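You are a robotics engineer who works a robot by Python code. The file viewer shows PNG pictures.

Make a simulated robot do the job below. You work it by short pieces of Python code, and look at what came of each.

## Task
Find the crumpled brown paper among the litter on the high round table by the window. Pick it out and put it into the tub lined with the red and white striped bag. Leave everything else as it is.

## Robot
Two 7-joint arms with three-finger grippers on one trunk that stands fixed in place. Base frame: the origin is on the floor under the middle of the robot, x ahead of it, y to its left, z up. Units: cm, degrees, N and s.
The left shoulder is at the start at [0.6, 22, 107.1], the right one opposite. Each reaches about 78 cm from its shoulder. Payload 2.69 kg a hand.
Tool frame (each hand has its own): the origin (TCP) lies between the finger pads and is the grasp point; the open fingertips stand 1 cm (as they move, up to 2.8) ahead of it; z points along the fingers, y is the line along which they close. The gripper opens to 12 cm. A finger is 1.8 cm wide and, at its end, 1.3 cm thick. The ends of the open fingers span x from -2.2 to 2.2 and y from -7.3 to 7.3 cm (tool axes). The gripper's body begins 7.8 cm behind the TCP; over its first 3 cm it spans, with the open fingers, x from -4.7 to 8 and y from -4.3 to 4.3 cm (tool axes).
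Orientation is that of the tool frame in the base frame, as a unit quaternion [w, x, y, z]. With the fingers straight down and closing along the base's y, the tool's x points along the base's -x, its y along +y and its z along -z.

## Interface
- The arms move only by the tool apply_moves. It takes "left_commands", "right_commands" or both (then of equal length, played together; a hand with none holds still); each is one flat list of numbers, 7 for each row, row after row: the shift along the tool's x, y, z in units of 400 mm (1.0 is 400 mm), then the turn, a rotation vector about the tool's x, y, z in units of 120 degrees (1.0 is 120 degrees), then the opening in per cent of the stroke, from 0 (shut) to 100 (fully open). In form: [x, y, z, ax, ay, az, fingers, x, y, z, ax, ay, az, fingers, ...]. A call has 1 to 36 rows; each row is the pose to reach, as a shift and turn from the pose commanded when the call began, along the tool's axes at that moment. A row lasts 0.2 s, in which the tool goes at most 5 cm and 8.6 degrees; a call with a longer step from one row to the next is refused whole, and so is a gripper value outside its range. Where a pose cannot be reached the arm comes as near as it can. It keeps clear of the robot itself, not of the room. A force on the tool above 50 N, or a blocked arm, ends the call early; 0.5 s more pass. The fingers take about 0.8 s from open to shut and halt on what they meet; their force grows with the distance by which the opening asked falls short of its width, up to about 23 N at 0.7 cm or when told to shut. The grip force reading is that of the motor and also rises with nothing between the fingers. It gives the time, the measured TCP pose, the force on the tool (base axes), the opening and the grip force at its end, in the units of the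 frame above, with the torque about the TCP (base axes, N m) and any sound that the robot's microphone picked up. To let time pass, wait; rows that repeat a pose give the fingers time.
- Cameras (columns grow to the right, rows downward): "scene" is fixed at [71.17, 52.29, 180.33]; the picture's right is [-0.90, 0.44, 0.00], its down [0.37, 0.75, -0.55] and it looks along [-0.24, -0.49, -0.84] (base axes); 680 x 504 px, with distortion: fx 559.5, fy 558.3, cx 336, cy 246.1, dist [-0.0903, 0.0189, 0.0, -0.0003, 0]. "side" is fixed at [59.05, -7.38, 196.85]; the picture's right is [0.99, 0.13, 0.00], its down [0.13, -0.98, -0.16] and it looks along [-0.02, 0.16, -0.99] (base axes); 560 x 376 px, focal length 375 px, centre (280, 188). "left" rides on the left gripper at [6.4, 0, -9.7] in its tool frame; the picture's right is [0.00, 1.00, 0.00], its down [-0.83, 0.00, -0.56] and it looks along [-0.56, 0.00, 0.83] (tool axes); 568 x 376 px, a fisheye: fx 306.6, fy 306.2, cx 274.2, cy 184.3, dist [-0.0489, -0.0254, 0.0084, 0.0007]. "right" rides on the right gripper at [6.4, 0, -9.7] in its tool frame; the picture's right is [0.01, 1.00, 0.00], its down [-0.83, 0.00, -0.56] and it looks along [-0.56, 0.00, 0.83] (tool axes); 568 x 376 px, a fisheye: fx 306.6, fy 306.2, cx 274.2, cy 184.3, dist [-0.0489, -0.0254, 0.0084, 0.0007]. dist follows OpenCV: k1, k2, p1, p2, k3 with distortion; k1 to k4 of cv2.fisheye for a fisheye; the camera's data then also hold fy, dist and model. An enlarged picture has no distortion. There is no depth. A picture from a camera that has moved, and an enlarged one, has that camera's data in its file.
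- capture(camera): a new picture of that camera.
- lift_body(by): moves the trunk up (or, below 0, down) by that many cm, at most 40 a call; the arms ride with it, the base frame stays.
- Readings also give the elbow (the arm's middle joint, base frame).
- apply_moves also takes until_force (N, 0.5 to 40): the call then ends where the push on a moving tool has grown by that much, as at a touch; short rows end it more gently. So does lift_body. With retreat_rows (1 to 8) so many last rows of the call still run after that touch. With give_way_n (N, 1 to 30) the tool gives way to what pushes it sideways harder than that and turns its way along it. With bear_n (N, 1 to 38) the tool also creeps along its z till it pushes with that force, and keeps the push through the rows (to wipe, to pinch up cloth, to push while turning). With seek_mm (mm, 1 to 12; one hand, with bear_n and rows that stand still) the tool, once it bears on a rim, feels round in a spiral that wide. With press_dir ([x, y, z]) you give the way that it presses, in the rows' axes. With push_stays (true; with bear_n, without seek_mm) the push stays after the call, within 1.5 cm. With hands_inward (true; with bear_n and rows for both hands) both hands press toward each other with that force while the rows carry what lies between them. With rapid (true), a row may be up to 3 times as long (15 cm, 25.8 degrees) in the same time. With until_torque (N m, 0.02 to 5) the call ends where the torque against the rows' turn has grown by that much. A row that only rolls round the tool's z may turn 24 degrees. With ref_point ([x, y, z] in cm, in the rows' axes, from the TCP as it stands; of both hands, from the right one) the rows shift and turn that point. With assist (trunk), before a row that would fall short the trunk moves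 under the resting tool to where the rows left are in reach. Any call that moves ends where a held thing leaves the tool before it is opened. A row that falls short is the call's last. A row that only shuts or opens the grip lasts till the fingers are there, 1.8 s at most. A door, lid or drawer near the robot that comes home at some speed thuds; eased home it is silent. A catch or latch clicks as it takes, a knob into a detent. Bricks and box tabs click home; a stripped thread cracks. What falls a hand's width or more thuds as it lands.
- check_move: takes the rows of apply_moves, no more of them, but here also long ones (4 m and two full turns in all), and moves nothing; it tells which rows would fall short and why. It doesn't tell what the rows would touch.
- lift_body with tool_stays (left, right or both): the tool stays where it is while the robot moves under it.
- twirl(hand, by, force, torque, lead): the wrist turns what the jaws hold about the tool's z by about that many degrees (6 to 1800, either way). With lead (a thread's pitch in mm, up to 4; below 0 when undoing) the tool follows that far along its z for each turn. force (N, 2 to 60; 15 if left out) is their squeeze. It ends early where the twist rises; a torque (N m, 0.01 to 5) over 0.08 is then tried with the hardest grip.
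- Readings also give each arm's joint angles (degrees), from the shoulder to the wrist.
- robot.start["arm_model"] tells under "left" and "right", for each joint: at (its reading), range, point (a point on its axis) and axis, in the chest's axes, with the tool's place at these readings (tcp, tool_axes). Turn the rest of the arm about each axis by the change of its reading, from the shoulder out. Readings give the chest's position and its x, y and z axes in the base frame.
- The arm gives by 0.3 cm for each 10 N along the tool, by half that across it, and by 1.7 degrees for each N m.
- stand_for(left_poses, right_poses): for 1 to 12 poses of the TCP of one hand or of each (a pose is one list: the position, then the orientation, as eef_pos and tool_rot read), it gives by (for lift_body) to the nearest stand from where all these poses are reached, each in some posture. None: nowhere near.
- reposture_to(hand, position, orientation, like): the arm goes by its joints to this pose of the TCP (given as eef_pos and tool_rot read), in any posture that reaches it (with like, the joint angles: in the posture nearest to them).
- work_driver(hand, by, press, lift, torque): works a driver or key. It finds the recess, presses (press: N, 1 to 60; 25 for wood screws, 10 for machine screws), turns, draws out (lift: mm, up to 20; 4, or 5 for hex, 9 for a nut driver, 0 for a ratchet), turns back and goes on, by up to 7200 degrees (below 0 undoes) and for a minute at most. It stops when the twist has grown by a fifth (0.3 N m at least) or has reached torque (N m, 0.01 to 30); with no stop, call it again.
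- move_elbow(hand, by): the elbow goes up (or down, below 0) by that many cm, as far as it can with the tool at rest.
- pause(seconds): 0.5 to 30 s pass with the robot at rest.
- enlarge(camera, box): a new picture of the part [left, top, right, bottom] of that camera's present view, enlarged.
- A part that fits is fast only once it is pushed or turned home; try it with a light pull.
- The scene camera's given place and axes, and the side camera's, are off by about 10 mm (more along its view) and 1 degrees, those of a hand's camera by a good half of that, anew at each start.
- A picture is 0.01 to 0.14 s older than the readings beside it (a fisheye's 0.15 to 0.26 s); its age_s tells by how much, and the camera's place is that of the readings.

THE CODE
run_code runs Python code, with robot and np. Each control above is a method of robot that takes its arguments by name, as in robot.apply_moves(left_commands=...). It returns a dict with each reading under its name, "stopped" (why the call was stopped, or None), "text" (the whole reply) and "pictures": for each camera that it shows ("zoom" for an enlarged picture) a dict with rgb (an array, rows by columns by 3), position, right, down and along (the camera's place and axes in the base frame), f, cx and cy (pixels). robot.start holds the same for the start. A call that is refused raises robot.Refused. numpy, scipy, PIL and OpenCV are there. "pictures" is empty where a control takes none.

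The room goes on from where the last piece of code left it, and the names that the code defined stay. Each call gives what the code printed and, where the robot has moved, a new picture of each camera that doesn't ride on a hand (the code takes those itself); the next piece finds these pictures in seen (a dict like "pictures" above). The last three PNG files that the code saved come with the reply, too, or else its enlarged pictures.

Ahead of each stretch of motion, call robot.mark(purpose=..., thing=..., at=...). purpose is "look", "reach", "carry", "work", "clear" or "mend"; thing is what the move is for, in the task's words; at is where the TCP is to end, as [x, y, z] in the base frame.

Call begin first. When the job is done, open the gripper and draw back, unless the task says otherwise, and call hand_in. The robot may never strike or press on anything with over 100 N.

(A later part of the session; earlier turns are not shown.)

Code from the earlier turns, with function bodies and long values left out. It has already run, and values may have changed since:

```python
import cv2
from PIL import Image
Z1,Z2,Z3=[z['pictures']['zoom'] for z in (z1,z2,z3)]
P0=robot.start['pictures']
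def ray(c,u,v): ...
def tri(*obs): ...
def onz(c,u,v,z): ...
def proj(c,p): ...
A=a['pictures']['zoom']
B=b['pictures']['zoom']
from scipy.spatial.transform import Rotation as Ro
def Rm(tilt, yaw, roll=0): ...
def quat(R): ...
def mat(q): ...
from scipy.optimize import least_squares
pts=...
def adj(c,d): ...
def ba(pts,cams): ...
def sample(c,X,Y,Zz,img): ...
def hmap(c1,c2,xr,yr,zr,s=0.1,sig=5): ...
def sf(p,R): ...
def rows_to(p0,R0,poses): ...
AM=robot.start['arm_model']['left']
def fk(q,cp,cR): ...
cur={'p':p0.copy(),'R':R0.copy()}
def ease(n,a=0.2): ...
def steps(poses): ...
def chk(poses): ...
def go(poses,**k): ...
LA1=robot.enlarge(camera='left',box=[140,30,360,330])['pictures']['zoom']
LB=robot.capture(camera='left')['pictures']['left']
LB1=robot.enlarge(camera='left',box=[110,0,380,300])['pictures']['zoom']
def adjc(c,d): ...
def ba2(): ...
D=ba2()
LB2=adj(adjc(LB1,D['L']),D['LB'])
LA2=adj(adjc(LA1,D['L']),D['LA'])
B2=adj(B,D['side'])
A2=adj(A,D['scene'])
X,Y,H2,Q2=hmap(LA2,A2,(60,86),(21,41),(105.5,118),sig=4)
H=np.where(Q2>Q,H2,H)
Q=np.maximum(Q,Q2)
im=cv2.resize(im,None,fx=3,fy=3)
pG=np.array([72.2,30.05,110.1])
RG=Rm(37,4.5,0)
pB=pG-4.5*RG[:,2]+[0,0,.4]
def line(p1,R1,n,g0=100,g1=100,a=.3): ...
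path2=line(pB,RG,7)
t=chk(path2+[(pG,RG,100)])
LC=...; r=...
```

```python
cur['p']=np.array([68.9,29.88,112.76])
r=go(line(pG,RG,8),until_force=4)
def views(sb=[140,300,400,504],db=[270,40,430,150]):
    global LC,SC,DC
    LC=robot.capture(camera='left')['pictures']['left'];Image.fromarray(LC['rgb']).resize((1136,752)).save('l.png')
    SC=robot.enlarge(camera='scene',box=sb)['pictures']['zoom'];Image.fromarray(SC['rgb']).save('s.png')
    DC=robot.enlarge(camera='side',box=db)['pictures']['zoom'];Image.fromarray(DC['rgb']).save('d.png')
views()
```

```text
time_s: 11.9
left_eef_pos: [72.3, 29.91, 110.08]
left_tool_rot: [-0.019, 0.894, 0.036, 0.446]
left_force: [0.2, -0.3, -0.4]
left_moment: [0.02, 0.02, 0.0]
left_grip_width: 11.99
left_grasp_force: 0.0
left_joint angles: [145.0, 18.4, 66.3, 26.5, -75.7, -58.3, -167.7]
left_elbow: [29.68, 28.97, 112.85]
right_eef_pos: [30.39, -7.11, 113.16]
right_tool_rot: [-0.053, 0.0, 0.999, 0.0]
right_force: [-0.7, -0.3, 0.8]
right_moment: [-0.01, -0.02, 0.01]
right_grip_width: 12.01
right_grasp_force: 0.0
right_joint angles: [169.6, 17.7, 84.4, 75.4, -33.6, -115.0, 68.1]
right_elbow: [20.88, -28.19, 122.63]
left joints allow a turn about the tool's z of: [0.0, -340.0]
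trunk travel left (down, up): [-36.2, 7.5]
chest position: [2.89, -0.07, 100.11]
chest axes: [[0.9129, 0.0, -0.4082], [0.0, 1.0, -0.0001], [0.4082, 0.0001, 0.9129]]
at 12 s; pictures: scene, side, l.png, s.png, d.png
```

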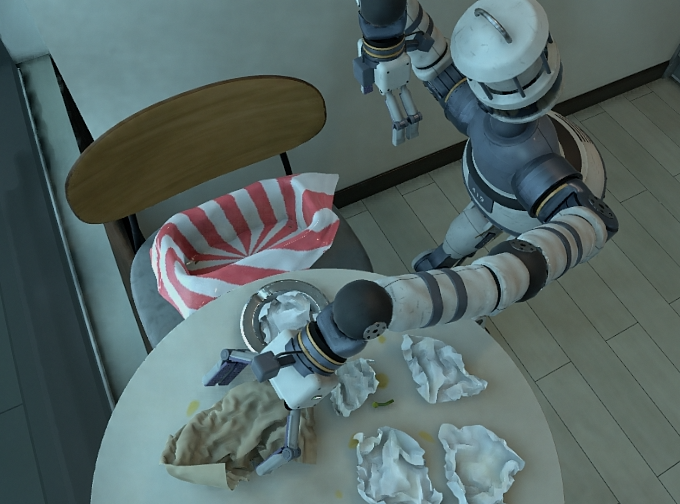

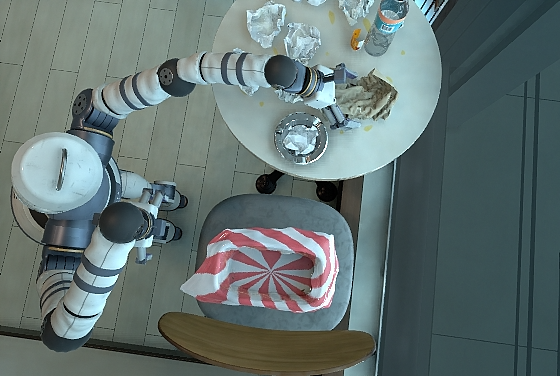

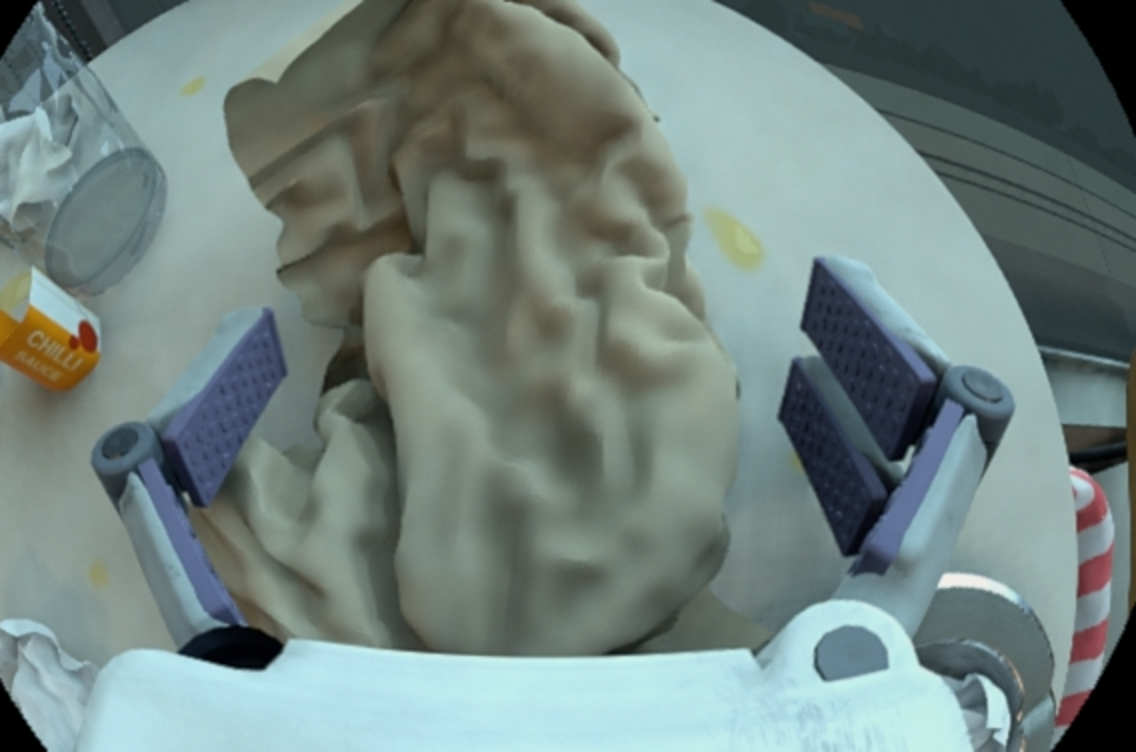

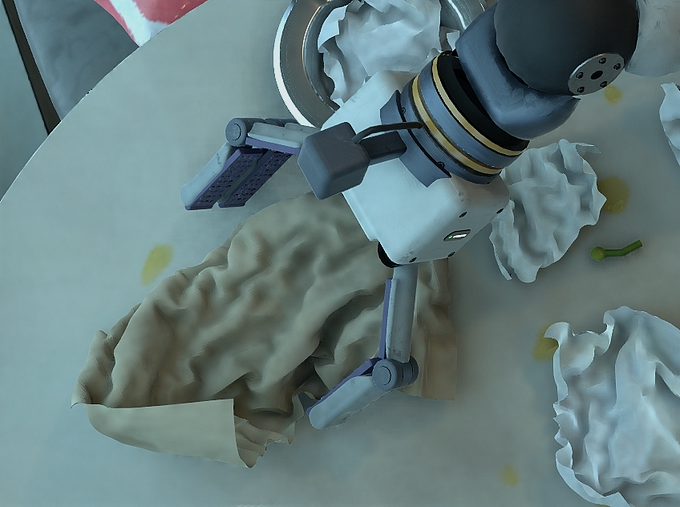

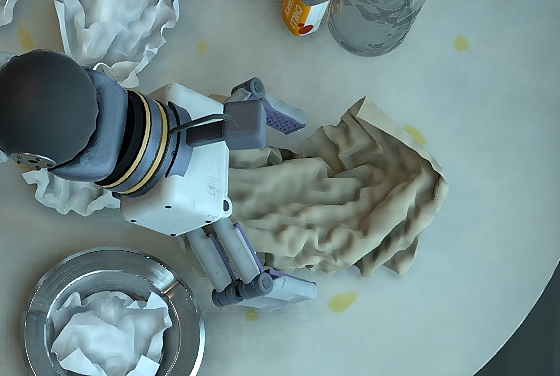

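```python
r=go([(pG,RG,g) for g in (90,80,70,60,50,50,50)])
views()
```

```text
time_s: 14.7
left_eef_pos: [71.99, 29.95, 110.4]
left_tool_rot: [-0.014, 0.894, 0.036, 0.446]
left_force: [-0.5, -1.9, 4.7]
left_mean force: [-0.14, -0.69, 1.55]
left_moment: [-0.21, -0.05, -0.03]
left_grip_width: 5.94
left_grasp_force: 2.1
left_joint angles: [144.9, 18.1, 66.7, 25.4, -75.1, -58.6, -168.5]
left_elbow: [29.53, 28.82, 112.75]
right_eef_pos: [30.35, -7.16, 113.15]
right_tool_rot: [-0.053, 0.0, 0.999, 0.001]
right_force: [-0.3, -0.1, -0.2]
right_mean force: [0.2, -0.14, 0.01]
right_moment: [0.0, 0.01, 0.0]
right_grip_width: 12.01
right_grasp_force: 0.1
right_joint angles: [169.6, 17.8, 84.4, 75.4, -33.6, -115.0, 68.1]
right_elbow: [20.88, -28.19, 122.63]
left joints allow a turn about the tool's z of: [0.0, -340.0]
trunk travel left (down, up): [-36.2, 7.5]
chest position: [2.85, -0.11, 100.12]
chest axes: [[0.9131, 0.0001, -0.4078], [0.0, 1.0, 0.0003], [0.4078, -0.0003, 0.9131]]
at 15 s; pictures: scene, side, l.png, s.png, d.png
```

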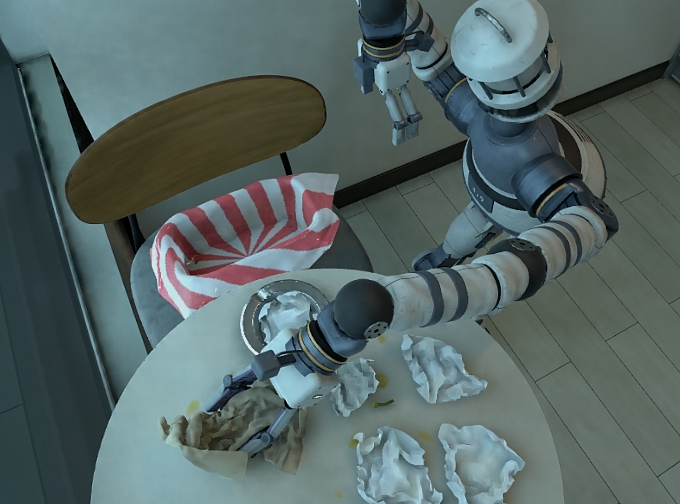

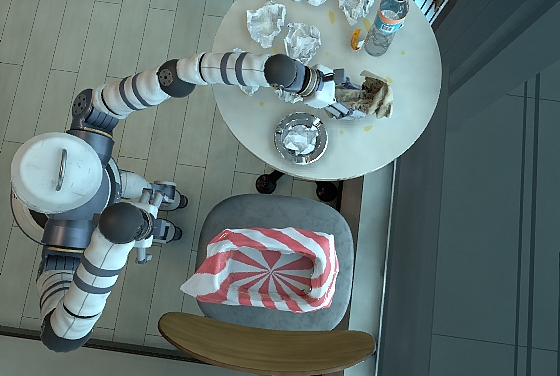

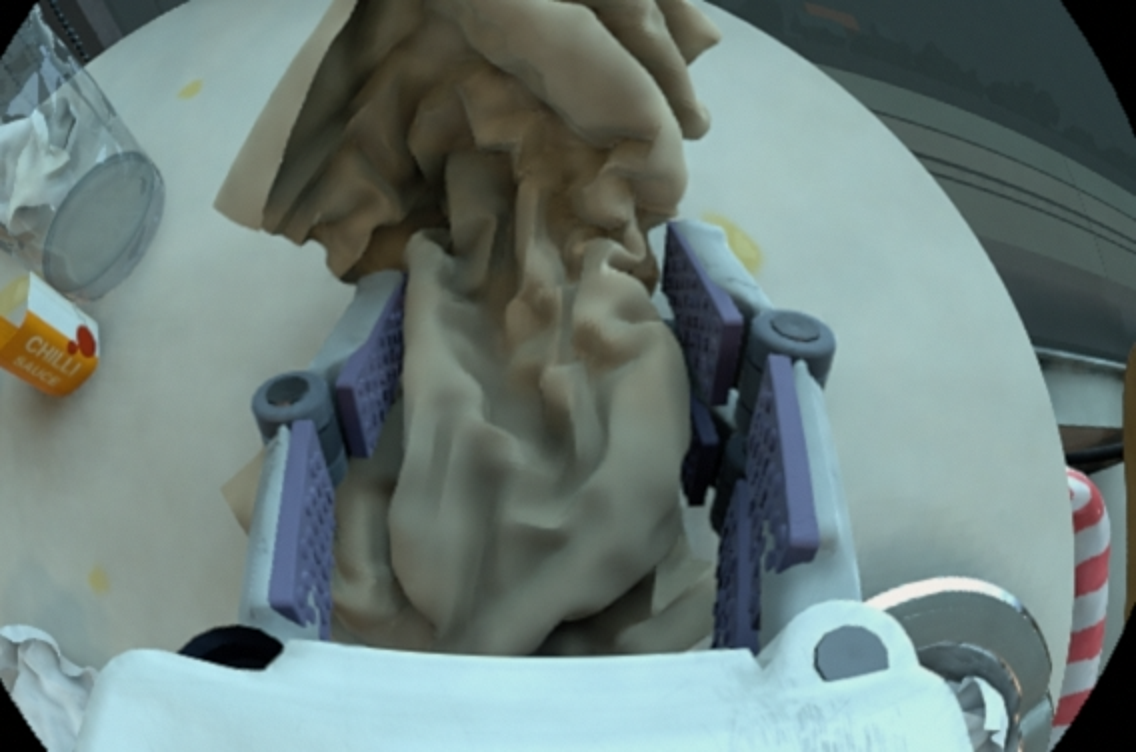

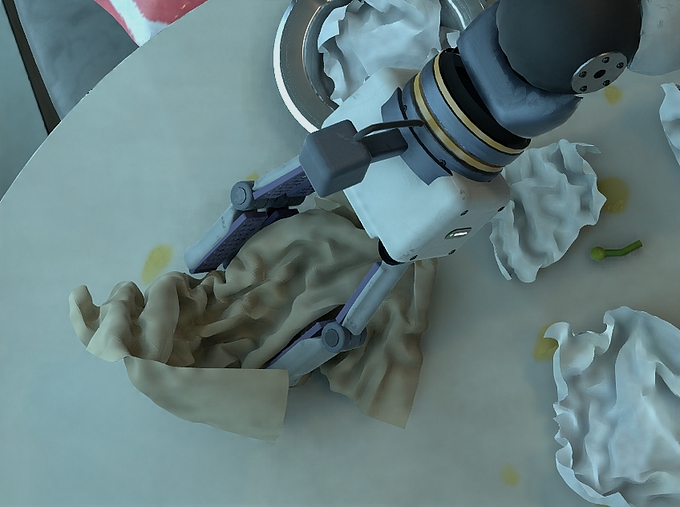

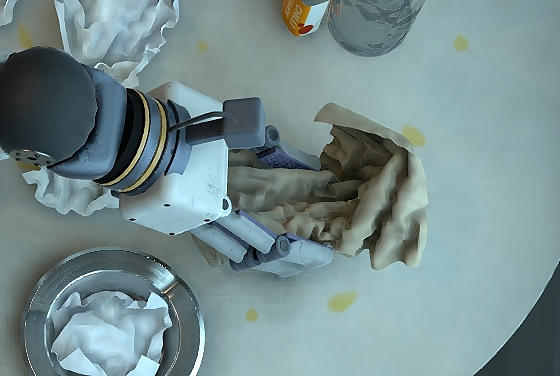

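```python
pG2=pG+[-.1,0,.35]
r=go([(pG2,RG,g) for g in (42,34,26,20,20,20)])
views()
```

```text
time_s: 18.2
left_eef_pos: [72.02, 29.85, 110.52]
left_tool_rot: [-0.018, 0.895, 0.034, 0.445]
left_force: [-0.4, -0.7, -1.0]
left_mean force: [0.07, -0.1, 0.32]
left_moment: [0.01, -0.04, -0.02]
left_grip_width: 2.32
left_grasp_force: 0.3
left_joint angles: [144.8, 17.3, 66.7, 23.7, -74.6, -59.2, -169.9]
left_elbow: [29.72, 28.18, 113.03]
right_eef_pos: [30.38, -7.13, 113.16]
right_tool_rot: [-0.053, 0.0, 0.999, 0.0]
right_force: [1.4, 0.0, 0.7]
right_mean force: [0.19, -0.05, -0.04]
right_moment: [-0.01, 0.01, -0.02]
right_grip_width: 12.01
right_grasp_force: 0.0
right_joint angles: [169.6, 17.8, 84.4, 75.4, -33.5, -115.0, 68.1]
right_elbow: [20.88, -28.19, 122.63]
left joints allow a turn about the tool's z of: [0.0, -340.0]
trunk travel left (down, up): [-36.2, 7.5]
chest position: [2.88, -0.08, 100.11]
chest axes: [[0.9129, 0.0, -0.4082], [0.0, 1.0, 0.0], [0.4082, 0.0, 0.9129]]
at 18 s; pictures: scene, side, l.png, s.png, d.png
```

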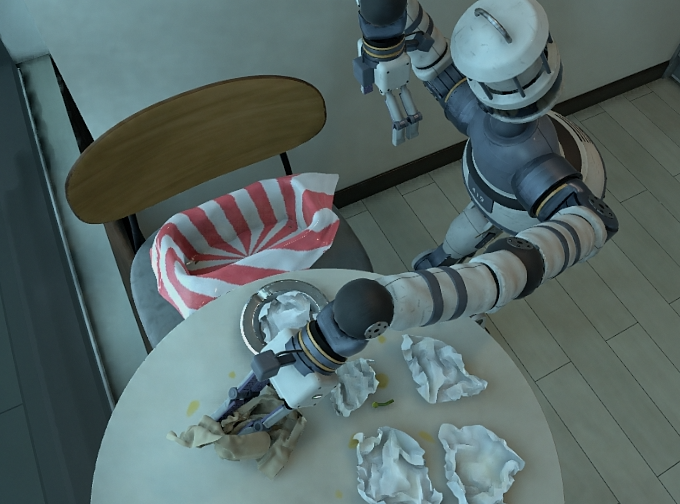

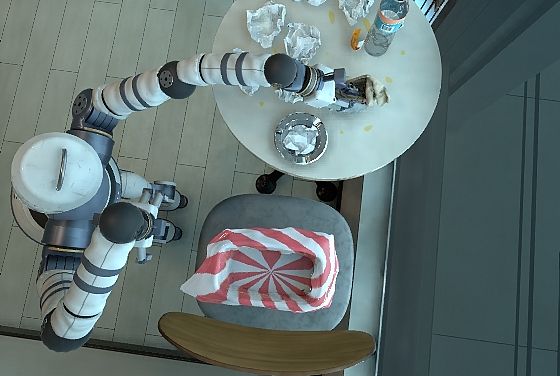

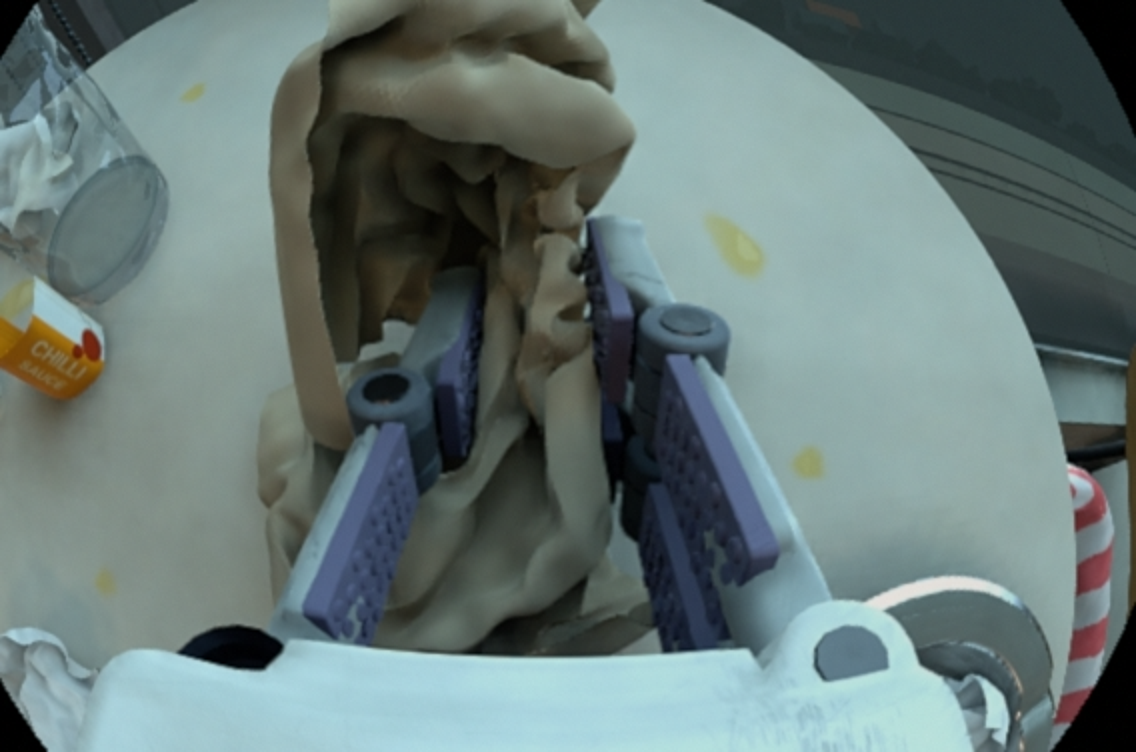

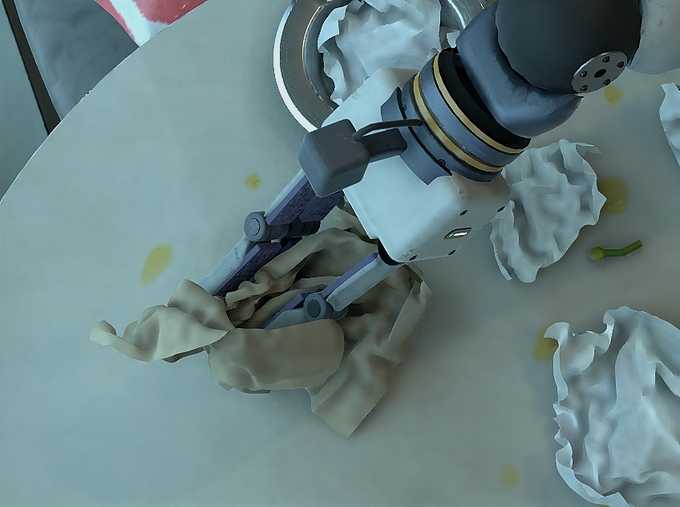

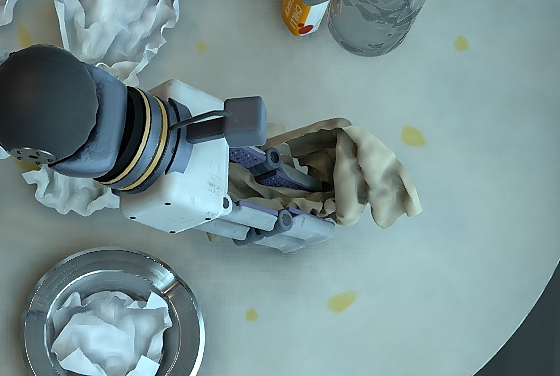

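```python
pL=np.array([67.8,29,118.]);RL=Rm(35,7,0)
lift=line(pL,RL,7,0,0)
t=chk(lift);print(t)
if t.startswith('every'):
    r=go([(pG2,RG,0)])
    if r['left_grasp_force']>3:
        robot.mark(purpose='carry',thing='crumpled brown paper',at=[58,-16,79])
        r=go(lift)
views([120,260,420,504],[260,30,440,160])
```

```text
every row is in reach
time_s: 20.1
left_eef_pos: [72.02, 29.81, 110.52]
left_tool_rot: [-0.019, 0.894, 0.033, 0.446]
left_force: [0.1, 0.5, 0.2]
left_mean force: [-0.07, -0.06, 0.58]
left_moment: [0.04, -0.02, -0.01]
left_grip_width: 0.68
left_grasp_force: 18.8
left_joint angles: [145.0, 17.7, 66.4, 24.8, -74.9, -58.9, -169.2]
left_elbow: [29.44, 28.56, 112.88]
right_eef_pos: [30.39, -7.13, 113.15]
right_tool_rot: [-0.053, 0.0, 0.999, 0.0]
right_force: [0.1, -0.2, 0.2]
right_mean force: [-0.09, 0.05, -0.03]
right_moment: [0.0, 0.0, -0.01]
right_grip_width: 12.01
right_grasp_force: 0.0
right_joint angles: [169.6, 17.8, 84.4, 75.4, -33.5, -115.0, 68.1]
right_elbow: [20.88, -28.19, 122.63]
left joints allow a turn about the tool's z of: [0.0, -340.0]
trunk travel left (down, up): [-36.2, 7.5]
chest position: [2.89, -0.08, 100.11]
chest axes: [[0.9129, 0.0, -0.4082], [0.0, 1.0, 0.0], [0.4082, 0.0, 0.9129]]
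time_s: 22.3
left_eef_pos: [67.68, 29.03, 117.94]
left_tool_rot: [-0.029, 0.885, 0.055, 0.462]
left_force: [-0.3, 0.0, 0.1]
left_moment: [-0.01, 0.0, 0.01]
left_grip_width: 0.55
left_grasp_force: 14.7
left_joint angles: [156.4, 19.7, 62.6, 34.4, -75.9, -64.1, -160.5]
left_elbow: [26.53, 29.46, 117.45]
right_eef_pos: [30.38, -7.13, 113.16]
right_tool_rot: [-0.053, 0.0, 0.999, 0.0]
right_force: [0.3, 0.1, 0.1]
right_moment: [-0.03, 0.02, 0.0]
right_grip_width: 12.01
right_grasp_force: 0.1
right_joint angles: [169.6, 17.8, 84.4, 75.4, -33.5, -115.0, 68.1]
right_elbow: [20.88, -28.19, 122.63]
left joints allow a turn about the tool's z of: [10.0, -330.0]
trunk travel left (down, up): [-36.2, 7.5]
chest position: [2.88, -0.08, 100.12]
chest axes: [[0.9129, 0.0, -0.4081], [0.0, 1.0, 0.0], [0.4081, 0.0, 0.9129]]
at 22 s; pictures: scene, side, l.png, s.png, d.png
```

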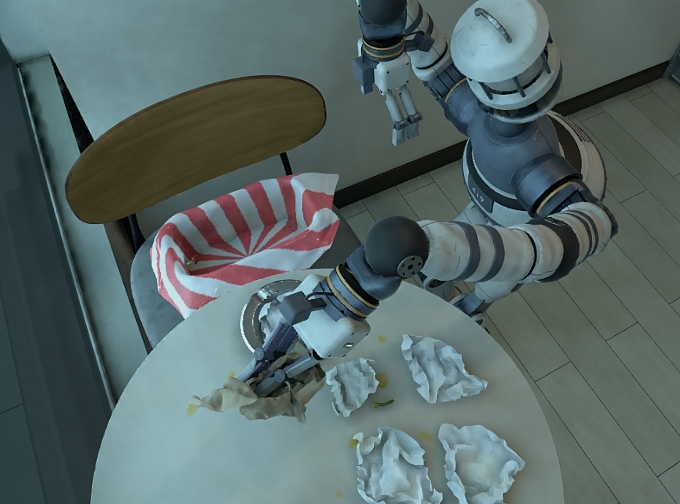

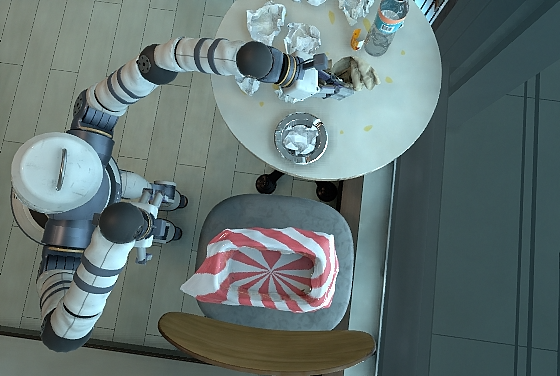

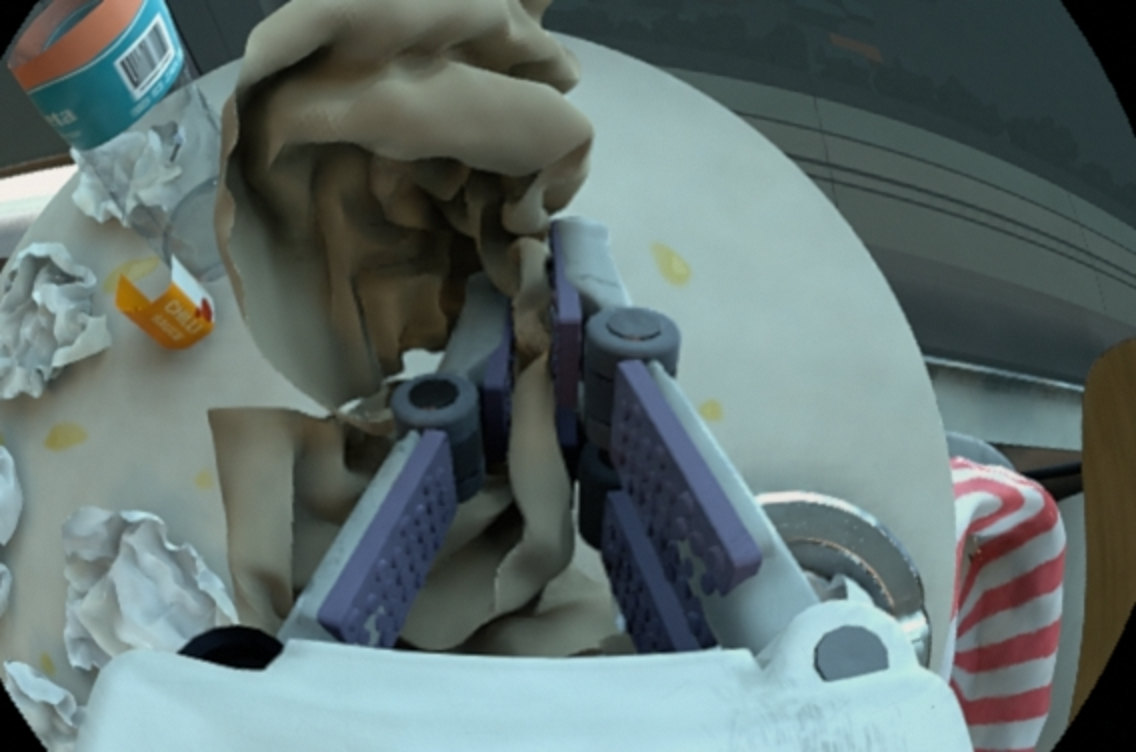

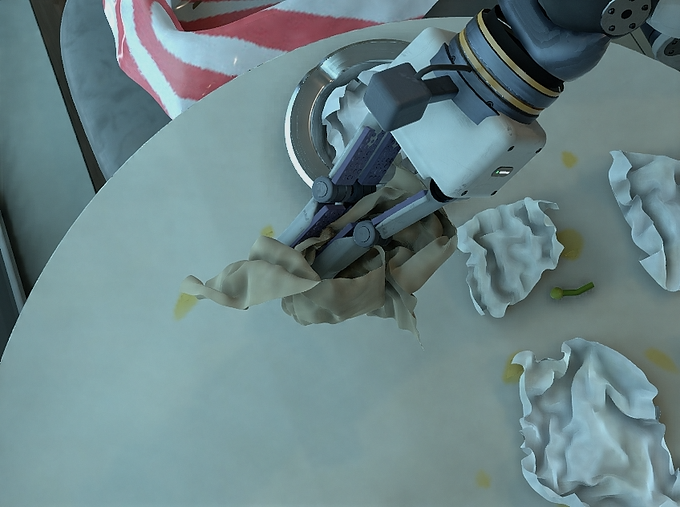

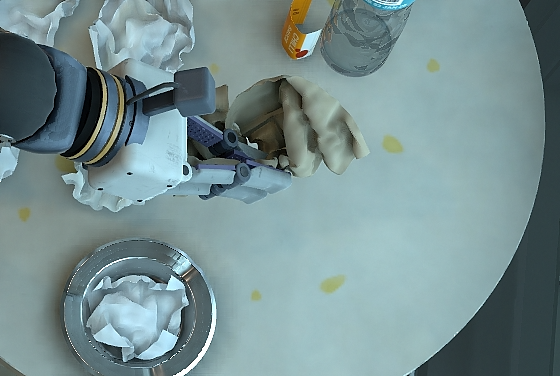

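```python
LCa=adjc(LC,D['L']);SCa=adj(SC,D['scene']);DCa=adj(DC,D['side'])
print('corner',tri((LCa,104,204.5),(SCa,421,342),(DCa,228,85)),'far',tri((SCa,181,289),(DCa,369,152)))
def tool_on_x(u,v,x):
    o,d=ray(LCa,u/2,v/2);pp=np.array(r['left_eef_pos']);RR=mat(r['left_tool_rot']);o=RR.T@(o-pp);d=RR.T@d;return (o+d*(x-o[0])/d[0]).round(1)
print('knuckle 12:',tool_on_x(93,455,.9),tool_on_x(1012,400,2.2),' 6:',tool_on_x(254,400,.9),tool_on_x(833,340,2.2))
from scipy.interpolate import CubicSpline
def spline(keys,n,g,a=.25):
    K=np.array(keys,float);d=np.r_[0,np.cumsum(np.linalg.norm(np.diff(K[:,:3],axis=0),axis=1))]
    cs=CubicSpline(d/d[-1],K,bc_type='natural')
    return [(k[:3],Rm(k[3],k[4],0),g) for k in cs(ease(n,a))]
n=20
carry=spline([[67.8,29,118,35,7],[66,14,118.5,35,0],[62.5,-1,116,36,-5],[58.5,-13,105,40,-4],[56.5,-17,91,45,0]],n,0)
print(steps(carry))
sh=np.array([4.7,21.9,99.3])
print([round(float(np.linalg.norm(p-22.04*R[:,2]-sh)),1) for p,R,g in carry])
pT=np.array([57.5,-16.7,79]);RT=Rm(48,1,0)
print('left only:',chk(carry+[(pT,RT,0)]))
pr=np.array(r['right_eef_pos']);Rr=mat(r['right_tool_rot'])
sr=np.r_[ease(11,.3),np.ones(n-11)];c=np.array([4.7,-22.1,0])
rp=[]
for s in sr:
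    Z=Ro.from_euler('z',-55*s,degrees=True).as_matrix();v=pr-c;v[:2]*=1+.08*s
    rp.append((c+Z@v,Z@Rr,100))
print(rp[-1][0])
print('both:',robot.check_move(left_commands=rows_to(cur['p'],cur['R'],carry+[(pT,RT,0)]),right_commands=rows_to(pr,Rr,rp+rp[-1:]))['text'])
```

```text
corner (array([ 65.99,  36.28, 116.72]), [0.23, 0.13, 0.21]) far (array([ 76.32,  29.43, 121.89]), [0.03, 0.03])
knuckle 12: [ 0.9 -7.3 -4. ] [ 2.2  7.6 -4.2]  6: [ 0.9 -4.4 -2.3] [ 2.2  4.8 -2.5]
[np.float64(4.2440843056498085), np.float64(1.8524107986753895)]
[55.1, 55.0, 54.8, 54.6, 54.4, 54.3, 54.3, 54.3, 54.2, 54.2, 54.1, 54.0, 53.9, 53.8, 53.7, 53.6, 53.5, 53.6, 53.6, 53.6]
left only: left hand would fall short: row 14, 15, 16, 17, 18, 19, 20, 21 (row 14: the arm would meet the robot's body; short by 0.5 cm and 0.0 degrees; no clear posture reaches the last pose from here; it does with the tool turned by [-8.0, -11.0, -7.0] degrees about the base axes; with assist the robot looks for a place from which the rows are in reach)
[ 33.85152091 -35.54533606 113.16      ]
both: left hand would fall short: row 14, 15, 16, 17, 18, 19, 20, 21 (row 14: the arm would meet the other arm; short by 0.7 cm and 0.0 degrees; no clear posture reaches the last pose from here; it does with the tool turned by [-8.0, -11.0, -7.0] degrees about the base axes; with assist the robot looks for a place from which the rows are in reach)
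right hand would fall short: row 3, 4, 5, 6, 7, 8, 9, 10, 11, 12, 13, 14, 15, 16, 17, 18, 19, 20, 21 (row 3: joint 1, 6 at its end (1 is at the shoulder); short by 3.0 cm and 5.0 degrees; the last pose is in reach with the trunk moved by 5.0 cm; with assist the robot looks for a place from which the rows are in reach)
at 22 s; pictures: scene, side
```

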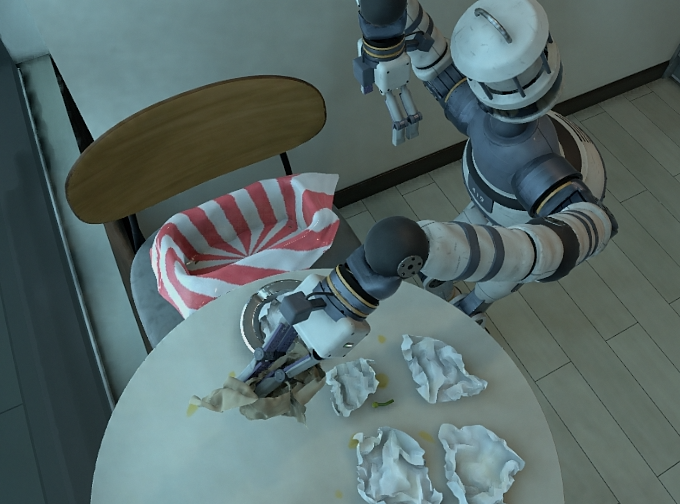

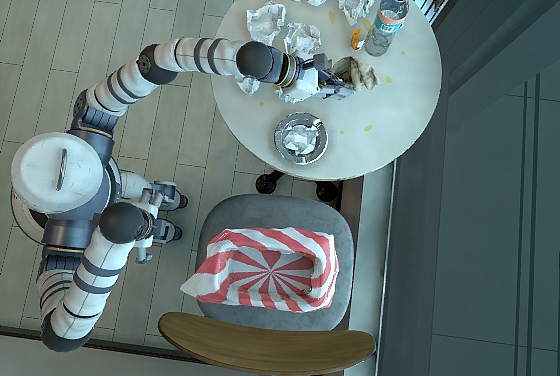

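```python
AML=robot.start['arm_model']['left'];AMR=robot.start['arm_model']['right']
cp=np.array(r['chest position']);cR=np.array(r['chest axes']).T
def ik(am,q,p,R,m=2):
    global AM;AM=am
    lo,hi=np.array(am['range']).T
    def f(x):
        P,RR,_=fk(x,cp,cR);return np.r_[P-p,np.degrees(Ro.from_matrix(R.T@RR).as_rotvec())*.3,(x-q)*.01]
    s=least_squares(f,np.clip(q,lo+m+.01,hi-m-.01),bounds=(lo+m,hi-m));return s.x,np.linalg.norm(s.fun[:6]),fk(s.x,cp,cR)[2]
def Rl(tilt,yaw,lean): return Ro.from_euler('x',-lean,degrees=True).as_matrix()@Rm(tilt,yaw,0)
def spline(keys,n,g,a=.25):
    K=np.array(keys,float);d=np.r_[0,np.cumsum(np.linalg.norm(np.diff(K[:,:3],axis=0),axis=1))]
    cs=CubicSpline(d/d[-1],K,bc_type='natural')
    return [(k[:3],Rl(*k[3:]),g) for k in cs(ease(n,a))]
carry=spline([[67.8,29,118,35,7,0],[66,14,118.5,35,-3,0],[61.5,-1,116,35,-10,6],[57,-12.5,105,39,-9,15],[55.5,-16.6,91,45,-5,20]],n,0)
pT=np.array([56.5,-17.2,79]);RT=Rl(48,-4,20)
q=np.array(r['left_joint angles'])
for p,R,g in carry+[(pT,RT,0)]:
    q,e,Ps=ik(AML,q,p,R);print(p.round(1),q.round(0),round(e,2),'elbow',Ps[3].round(0),'wrist',Ps[5].round(0))
pr1=np.array([29,-33,116.]);Rr1=Ro.from_euler('z',-25,degrees=True).as_matrix()@Ro.from_euler('y',-30,degrees=True).as_matrix()@Rr
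rv=Ro.from_matrix(Rr.T@Rr1).as_rotvec()
rp=[(pr+(pr1-pr)*s,Rr@Ro.from_rotvec(rv*s).as_matrix(),100) for s in sr]
q=np.array(r['right_joint angles'])
for p,R,g in rp[:11]:
    q,e,Ps=ik(AMR,q,p,R,0);print(p.round(1),q.round(0),round(e,2),'elbow',Ps[3].round(0),'wrist',Ps[5].round(0))
print('left only:',chk(carry+[(pT,RT,0)]))
print('both:',robot.check_move(left_commands=rows_to(cur['p'],cur['R'],carry+[(pT,RT,0)]),right_commands=rows_to(pr,Rr,rp+rp[-1:]))['text'])
```

```text
[ 67.8  28.6 118. ] [ 156.   20.   63.   35.  -76.  -64. -161.] 0.0 elbow [ 26.  29. 117.] wrist [ 50.  26. 131.]
[ 67.7  27.4 118.1] [ 157.   19.   63.   36.  -76.  -64. -160.] 0.0 elbow [ 26.  29. 118.] wrist [ 50.  25. 131.]
[ 67.5  25.3 118.2] [ 157.   18.   63.   38.  -76.  -64. -158.] 0.0 elbow [ 26.  29. 118.] wrist [ 50.  24. 131.]
[ 67.2  22.4 118.3] [ 158.   17.   64.   39.  -75.  -64. -157.] 0.0 elbow [ 26.  28. 118.] wrist [ 49.  22. 131.]
[ 66.8  18.7 118.5] [ 158.   14.   64.   41.  -75.  -64. -155.] 0.0 elbow [ 26.  27. 119.] wrist [ 49.  19. 131.]
[ 66.1  14.6 118.5] [ 159.   12.   65.   43.  -74.  -64. -152.] 0.0 elbow [ 26.  25. 119.] wrist [ 48.  15. 131.]
[ 65.2  10.5 118.4] [ 160.   10.   66.   45.  -74.  -63. -149.] 0.0 elbow [ 26.  24. 119.] wrist [ 47.  12. 131.]
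[ 64.1   6.5 118. ] [ 160.    8.   67.   48.  -74.  -61. -144.] 0.01 elbow [ 26.  23. 120.] wrist [ 46.   9. 131.]
[ 62.8   2.6 117.3] [ 161.    6.   67.   52.  -74.  -59. -139.] 0.01 elbow [ 25.  22. 120.] wrist [ 45.   6. 130.]
[ 61.5  -1.1 116. ] [ 162.    4.   67.   57.  -75.  -57. -132.] 0.01 elbow [ 25.  21. 120.] wrist [ 44.   3. 128.]
[ 60.2  -4.6 114. ] [ 162.    2.   66.   61.  -76.  -54. -124.] 0.01 elbow [ 25.  20. 120.] wrist [ 43.   1. 126.]
[ 58.9  -7.7 111.4] [ 162.   -1.   65.   65.  -78.  -52. -115.] 0.01 elbow [ 25.  19. 120.] wrist [ 42.  -2. 124.]
[ 57.8 -10.4 108.3] [ 161.   -3.   64.   68.  -81.  -49. -106.] 0.01 elbow [ 25.  18. 120.] wrist [ 41.  -4. 121.]
[ 57.  -12.6 104.9] [160.  -6.  62.  71. -83. -46. -98.] 0.01 elbow [ 26.  16. 119.] wrist [ 40.  -6. 118.]
[ 56.4 -14.2 101.1] [158.  -9.  60.  73. -86. -44. -90.] 0.01 elbow [ 26.  15. 118.] wrist [ 40.  -8. 114.]
[ 56.  -15.2  97.6] [156. -11.  58.  74. -89. -42. -84.] 0.01 elbow [ 27.  14. 117.] wrist [ 40.  -9. 111.]
[ 55.7 -15.9  94.7] [154. -13.  56.  75. -91. -40. -79.] 0.01 elbow [ 27.  13. 116.] wrist [ 40.  -9. 108.]
[ 55.6 -16.3  92.7] [152. -14.  55.  75. -93. -39. -76.] 0.0 elbow [ 27.  13. 115.] wrist [ 40. -10. 107.]
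[ 55.5 -16.5  91.4] [151. -15.  54.  75. -94. -38. -74.] 0.0 elbow [ 28.  12. 115.] wrist [ 40. -10. 106.]
[ 55.5 -16.6  91. ] [151. -15.  54.  75. -94. -38. -74.] 0.0 elbow [ 28.  12. 114.] wrist [ 40. -10. 105.]
[ 56.5 -17.2  79. ] [ 136.  -20.   46.   68. -105.  -33.  -65.] 0.02 elbow [ 30.  10. 107.] wrist [ 42. -11.  94.]
[ 30.4  -7.6 113.2] [ 170.   18.   84.   76.  -34. -115.   68.] 0.0 elbow [ 21. -29. 123.] wrist [ 32.  -8. 135.]
[ 30.3  -9.2 113.4] [ 170.   22.   86.   79.  -36. -115.   70.] 0.19 elbow [ 21. -30. 122.] wrist [ 32.  -9. 135.]
[ 30.1 -11.7 113.7] [ 170.   27.   88.   84.  -39. -115.   73.] 0.63 elbow [ 20. -33. 122.] wrist [ 30. -12. 135.]
[ 30. -15. 114.] [ 170.   34.   91.   90.  -43. -115.   76.] 1.42 elbow [ 19. -36. 121.] wrist [ 28. -15. 135.]
[ 29.8 -18.4 114.4] [ 170.   41.   93.   96.  -47. -115.   78.] 2.37 elbow [ 18. -39. 119.] wrist [ 27. -19. 135.]
[ 29.6 -21.7 114.8] [ 170.   47.   96.  100.  -51. -115.   78.] 3.43 elbow [ 17. -42. 117.] wrist [ 25. -22. 134.]
[ 29.4 -25.1 115.1] [ 170.   54.   98.  104.  -55. -115.   77.] 4.5 elbow [ 15. -44. 116.] wrist [ 23. -25. 134.]
[ 29.2 -28.4 115.5] [ 170.   60.  100.  107.  -60. -115.   75.] 5.5 elbow [ 14. -46. 114.] wrist [ 21. -29. 133.]
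[ 29.1 -31.  115.8] [ 170.   65.  101.  109.  -65. -115.   73.] 6.14 elbow [ 13. -47. 112.] wrist [ 20. -31. 132.]
[ 29.  -32.5 115.9] [ 170.   68.  102.  110.  -67. -115.   71.] 6.46 elbow [ 12. -48. 111.] wrist [ 19. -32. 132.]
[ 29. -33. 116.] [ 170.   68.  102.  110.  -68. -115.   70.] 6.55 elbow [ 12. -48. 111.] wrist [ 19. -33. 131.]
left only: every row is in reach
both: right hand would fall short: row 2, 3, 4, 5, 6, 7, 8, 9, 10, 11, 12, 13, 14, 15, 16, 17, 18, 19, 20, 21 (row 2: joint 1, 6 at its end (1 is at the shoulder); short by 0.7 cm and 1.0 degrees; another posture of the arm reaches the last pose; with assist the robot looks for a place from which the rows are in reach)
at 22 s; pictures: scene, side
```

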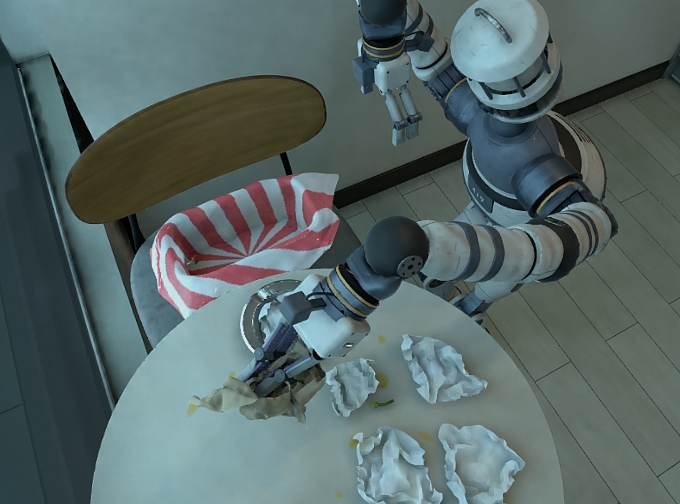

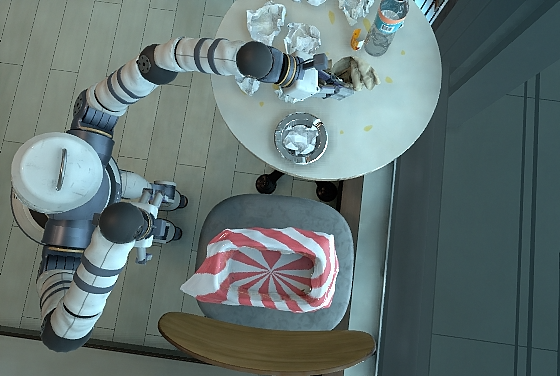

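```python
AM=AMR
qr=np.array(r['right_joint angles']);dq=np.array([-2,36,-10,0,0,6,0.])
Pa,Ra,_=fk(qr,cp,cR)
rp=[]
for s in sr:
    P,RR,Ps=fk(qr+dq*s,cp,cR);rp.append((pr+P-Pa,Ro.from_matrix(RR@Ra.T@Rr).as_matrix(),100))
print(rp[-1][0].round(1),rp[-1][1].round(2),Ps.round(0))
S0=adj(P0['scene'],D['scene']);Z3a=adj(Z3,D['side'])
for z in (98,101,104,107): print(z,[onz(S0,u,v,z)[:2].tolist() for u,v in [(300,79),(260,75),(200,87)]],[onz(Z3a,u,v,z)[:2].tolist() for u,v in [(70,303),(110,331),(200,364)]])
print('both:',robot.check_move(left_commands=rows_to(cur['p'],cur['R'],carry+[(pT,RT,0)]),right_commands=rows_to(pr,Rr,rp+rp[-1:]))['text'])
```

```text
[ 36.5 -25.5 112.1] [[-0.87  0.48 -0.04]
 [ 0.39  0.75  0.53]
 [ 0.29  0.45 -0.85]] [[  5. -16.  99.]
 [  5. -22.  99.]
 [  8. -29. 103.]
 [ 17. -44. 114.]
 [ 24. -44. 120.]
 [ 37. -37. 131.]
 [ 37. -34. 126.]]
98 [[33.89, -36.62], [41.13, -41.88], [54.17, -44.4]] [[34.61, -34.3], [40.09, -36.89], [51.69, -39.21]]
101 [[35.21, -33.39], [42.19, -38.46], [54.76, -40.89]] [[35.35, -33.49], [40.67, -36.0], [51.93, -38.25]]
104 [[36.54, -30.16], [43.26, -35.04], [55.35, -37.37]] [[36.1, -32.68], [41.26, -35.11], [52.16, -37.29]]
107 [[37.87, -26.93], [44.32, -31.61], [55.94, -33.86]] [[36.85, -31.87], [41.84, -34.22], [52.39, -36.34]]
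both: every row is in reach
at 22 s; pictures: scene, side
```

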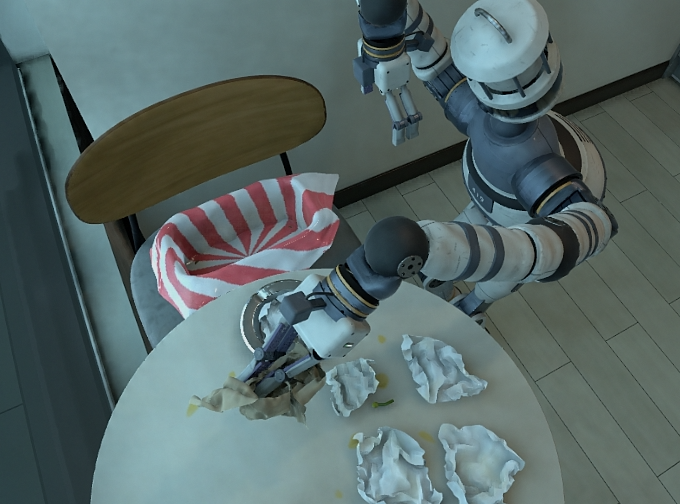

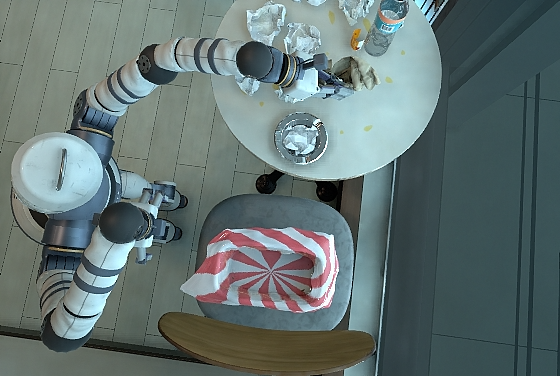

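```python
dq=np.array([-1,39,-15,0,0,6,0.])
rp=[]
for s in sr:
    P,RR,Ps=fk(qr+dq*s,cp,cR);rp.append((pr+P-Pa,Ro.from_matrix(RR@Ra.T@Rr).as_matrix(),100))
print(rp[-1][0].round(1),Ps[3].round(0))
t=robot.check_move(left_commands=rows_to(cur['p'],cur['R'],carry+[(pT,RT,0)]),right_commands=rows_to(pr,Rr,rp+rp[-1:]))['text'];print(t)
if t.startswith('every') and min(p[2] for p,_,_ in rp)>111.5:
    robot.mark(purpose='carry',thing='crumpled brown paper',at=pT.tolist())
    r=go(carry,right_commands=rows_to(pr,Rr,rp))
    views([120,100,440,340],[150,170,390,340])
```

```text
[ 36.9 -27.9 110.3] [ 16. -45. 114.]
every row is in reach
at 22 s; pictures: scene, side
```

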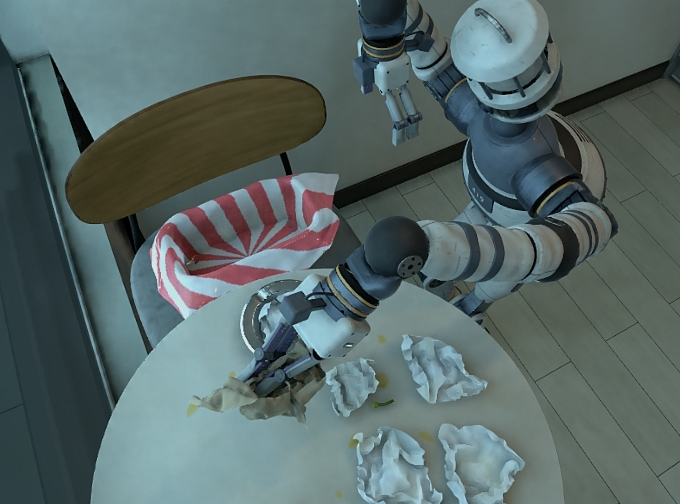

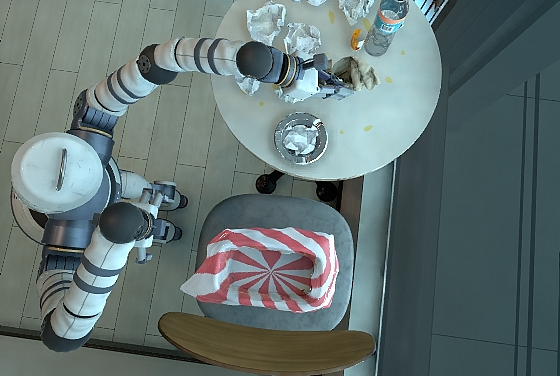

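```python
dq=np.array([-1,39,-10,-1,0,7,0.])
rp=[]
for s in sr:
    P,RR,Ps=fk(qr+dq*s,cp,cR);rp.append((pr+P-Pa,Ro.from_matrix(RR@Ra.T@Rr).as_matrix(),100))
print(rp[-1][0].round(1),Ps[3].round(0))
t=robot.check_move(left_commands=rows_to(cur['p'],cur['R'],carry+[(pT,RT,0)]),right_commands=rows_to(pr,Rr,rp+rp[-1:]))['text'];print(t)
if t.startswith('every') and min(p[2] for p,_,_ in rp)>112:
    robot.mark(purpose='carry',thing='crumpled brown paper',at=pT.tolist())
    r=go(carry,right_commands=rows_to(pr,Rr,rp))
    views([120,100,440,340],[150,170,390,340])
```

```text
[ 36.7 -27.  112.8] [ 16. -45. 114.]
every row is in reach
time_s: 27.1
left_eef_pos: [55.61, -16.81, 90.88]
left_tool_rot: [0.178, 0.905, 0.024, 0.385]
left_force: [0.4, 0.1, 0.1]
left_moment: [0.03, 0.01, 0.02]
left_grip_width: 0.43
left_grasp_force: 23.3
left_joint angles: [148.3, -13.7, 57.2, 74.3, -97.5, -40.9, -74.4]
left_elbow: [28.44, 12.87, 113.73]
right_eef_pos: [36.49, -27.02, 112.93]
right_tool_rot: [-0.076, 0.252, 0.918, 0.296]
right_force: [-0.4, -0.1, -0.1]
right_moment: [0.03, 0.01, -0.02]
right_grip_width: 12.01
right_grasp_force: 0.1
right_joint angles: [162.7, 57.1, 83.9, 74.0, -36.8, -110.6, 71.1]
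right_elbow: [16.87, -44.85, 112.98]
left joints allow a turn about the tool's z of: [90.0, -280.0]
right joints allow a turn about the tool's z of: [100.0, -250.0]
trunk travel left (down, up): [-36.2, 7.5]
chest position: [2.84, -0.09, 100.13]
chest axes: [[0.9134, 0.0, -0.407], [0.0, 1.0, 0.0], [0.407, 0.0, 0.9134]]
at 27 s; pictures: scene, side, l.png, s.png, d.png
```

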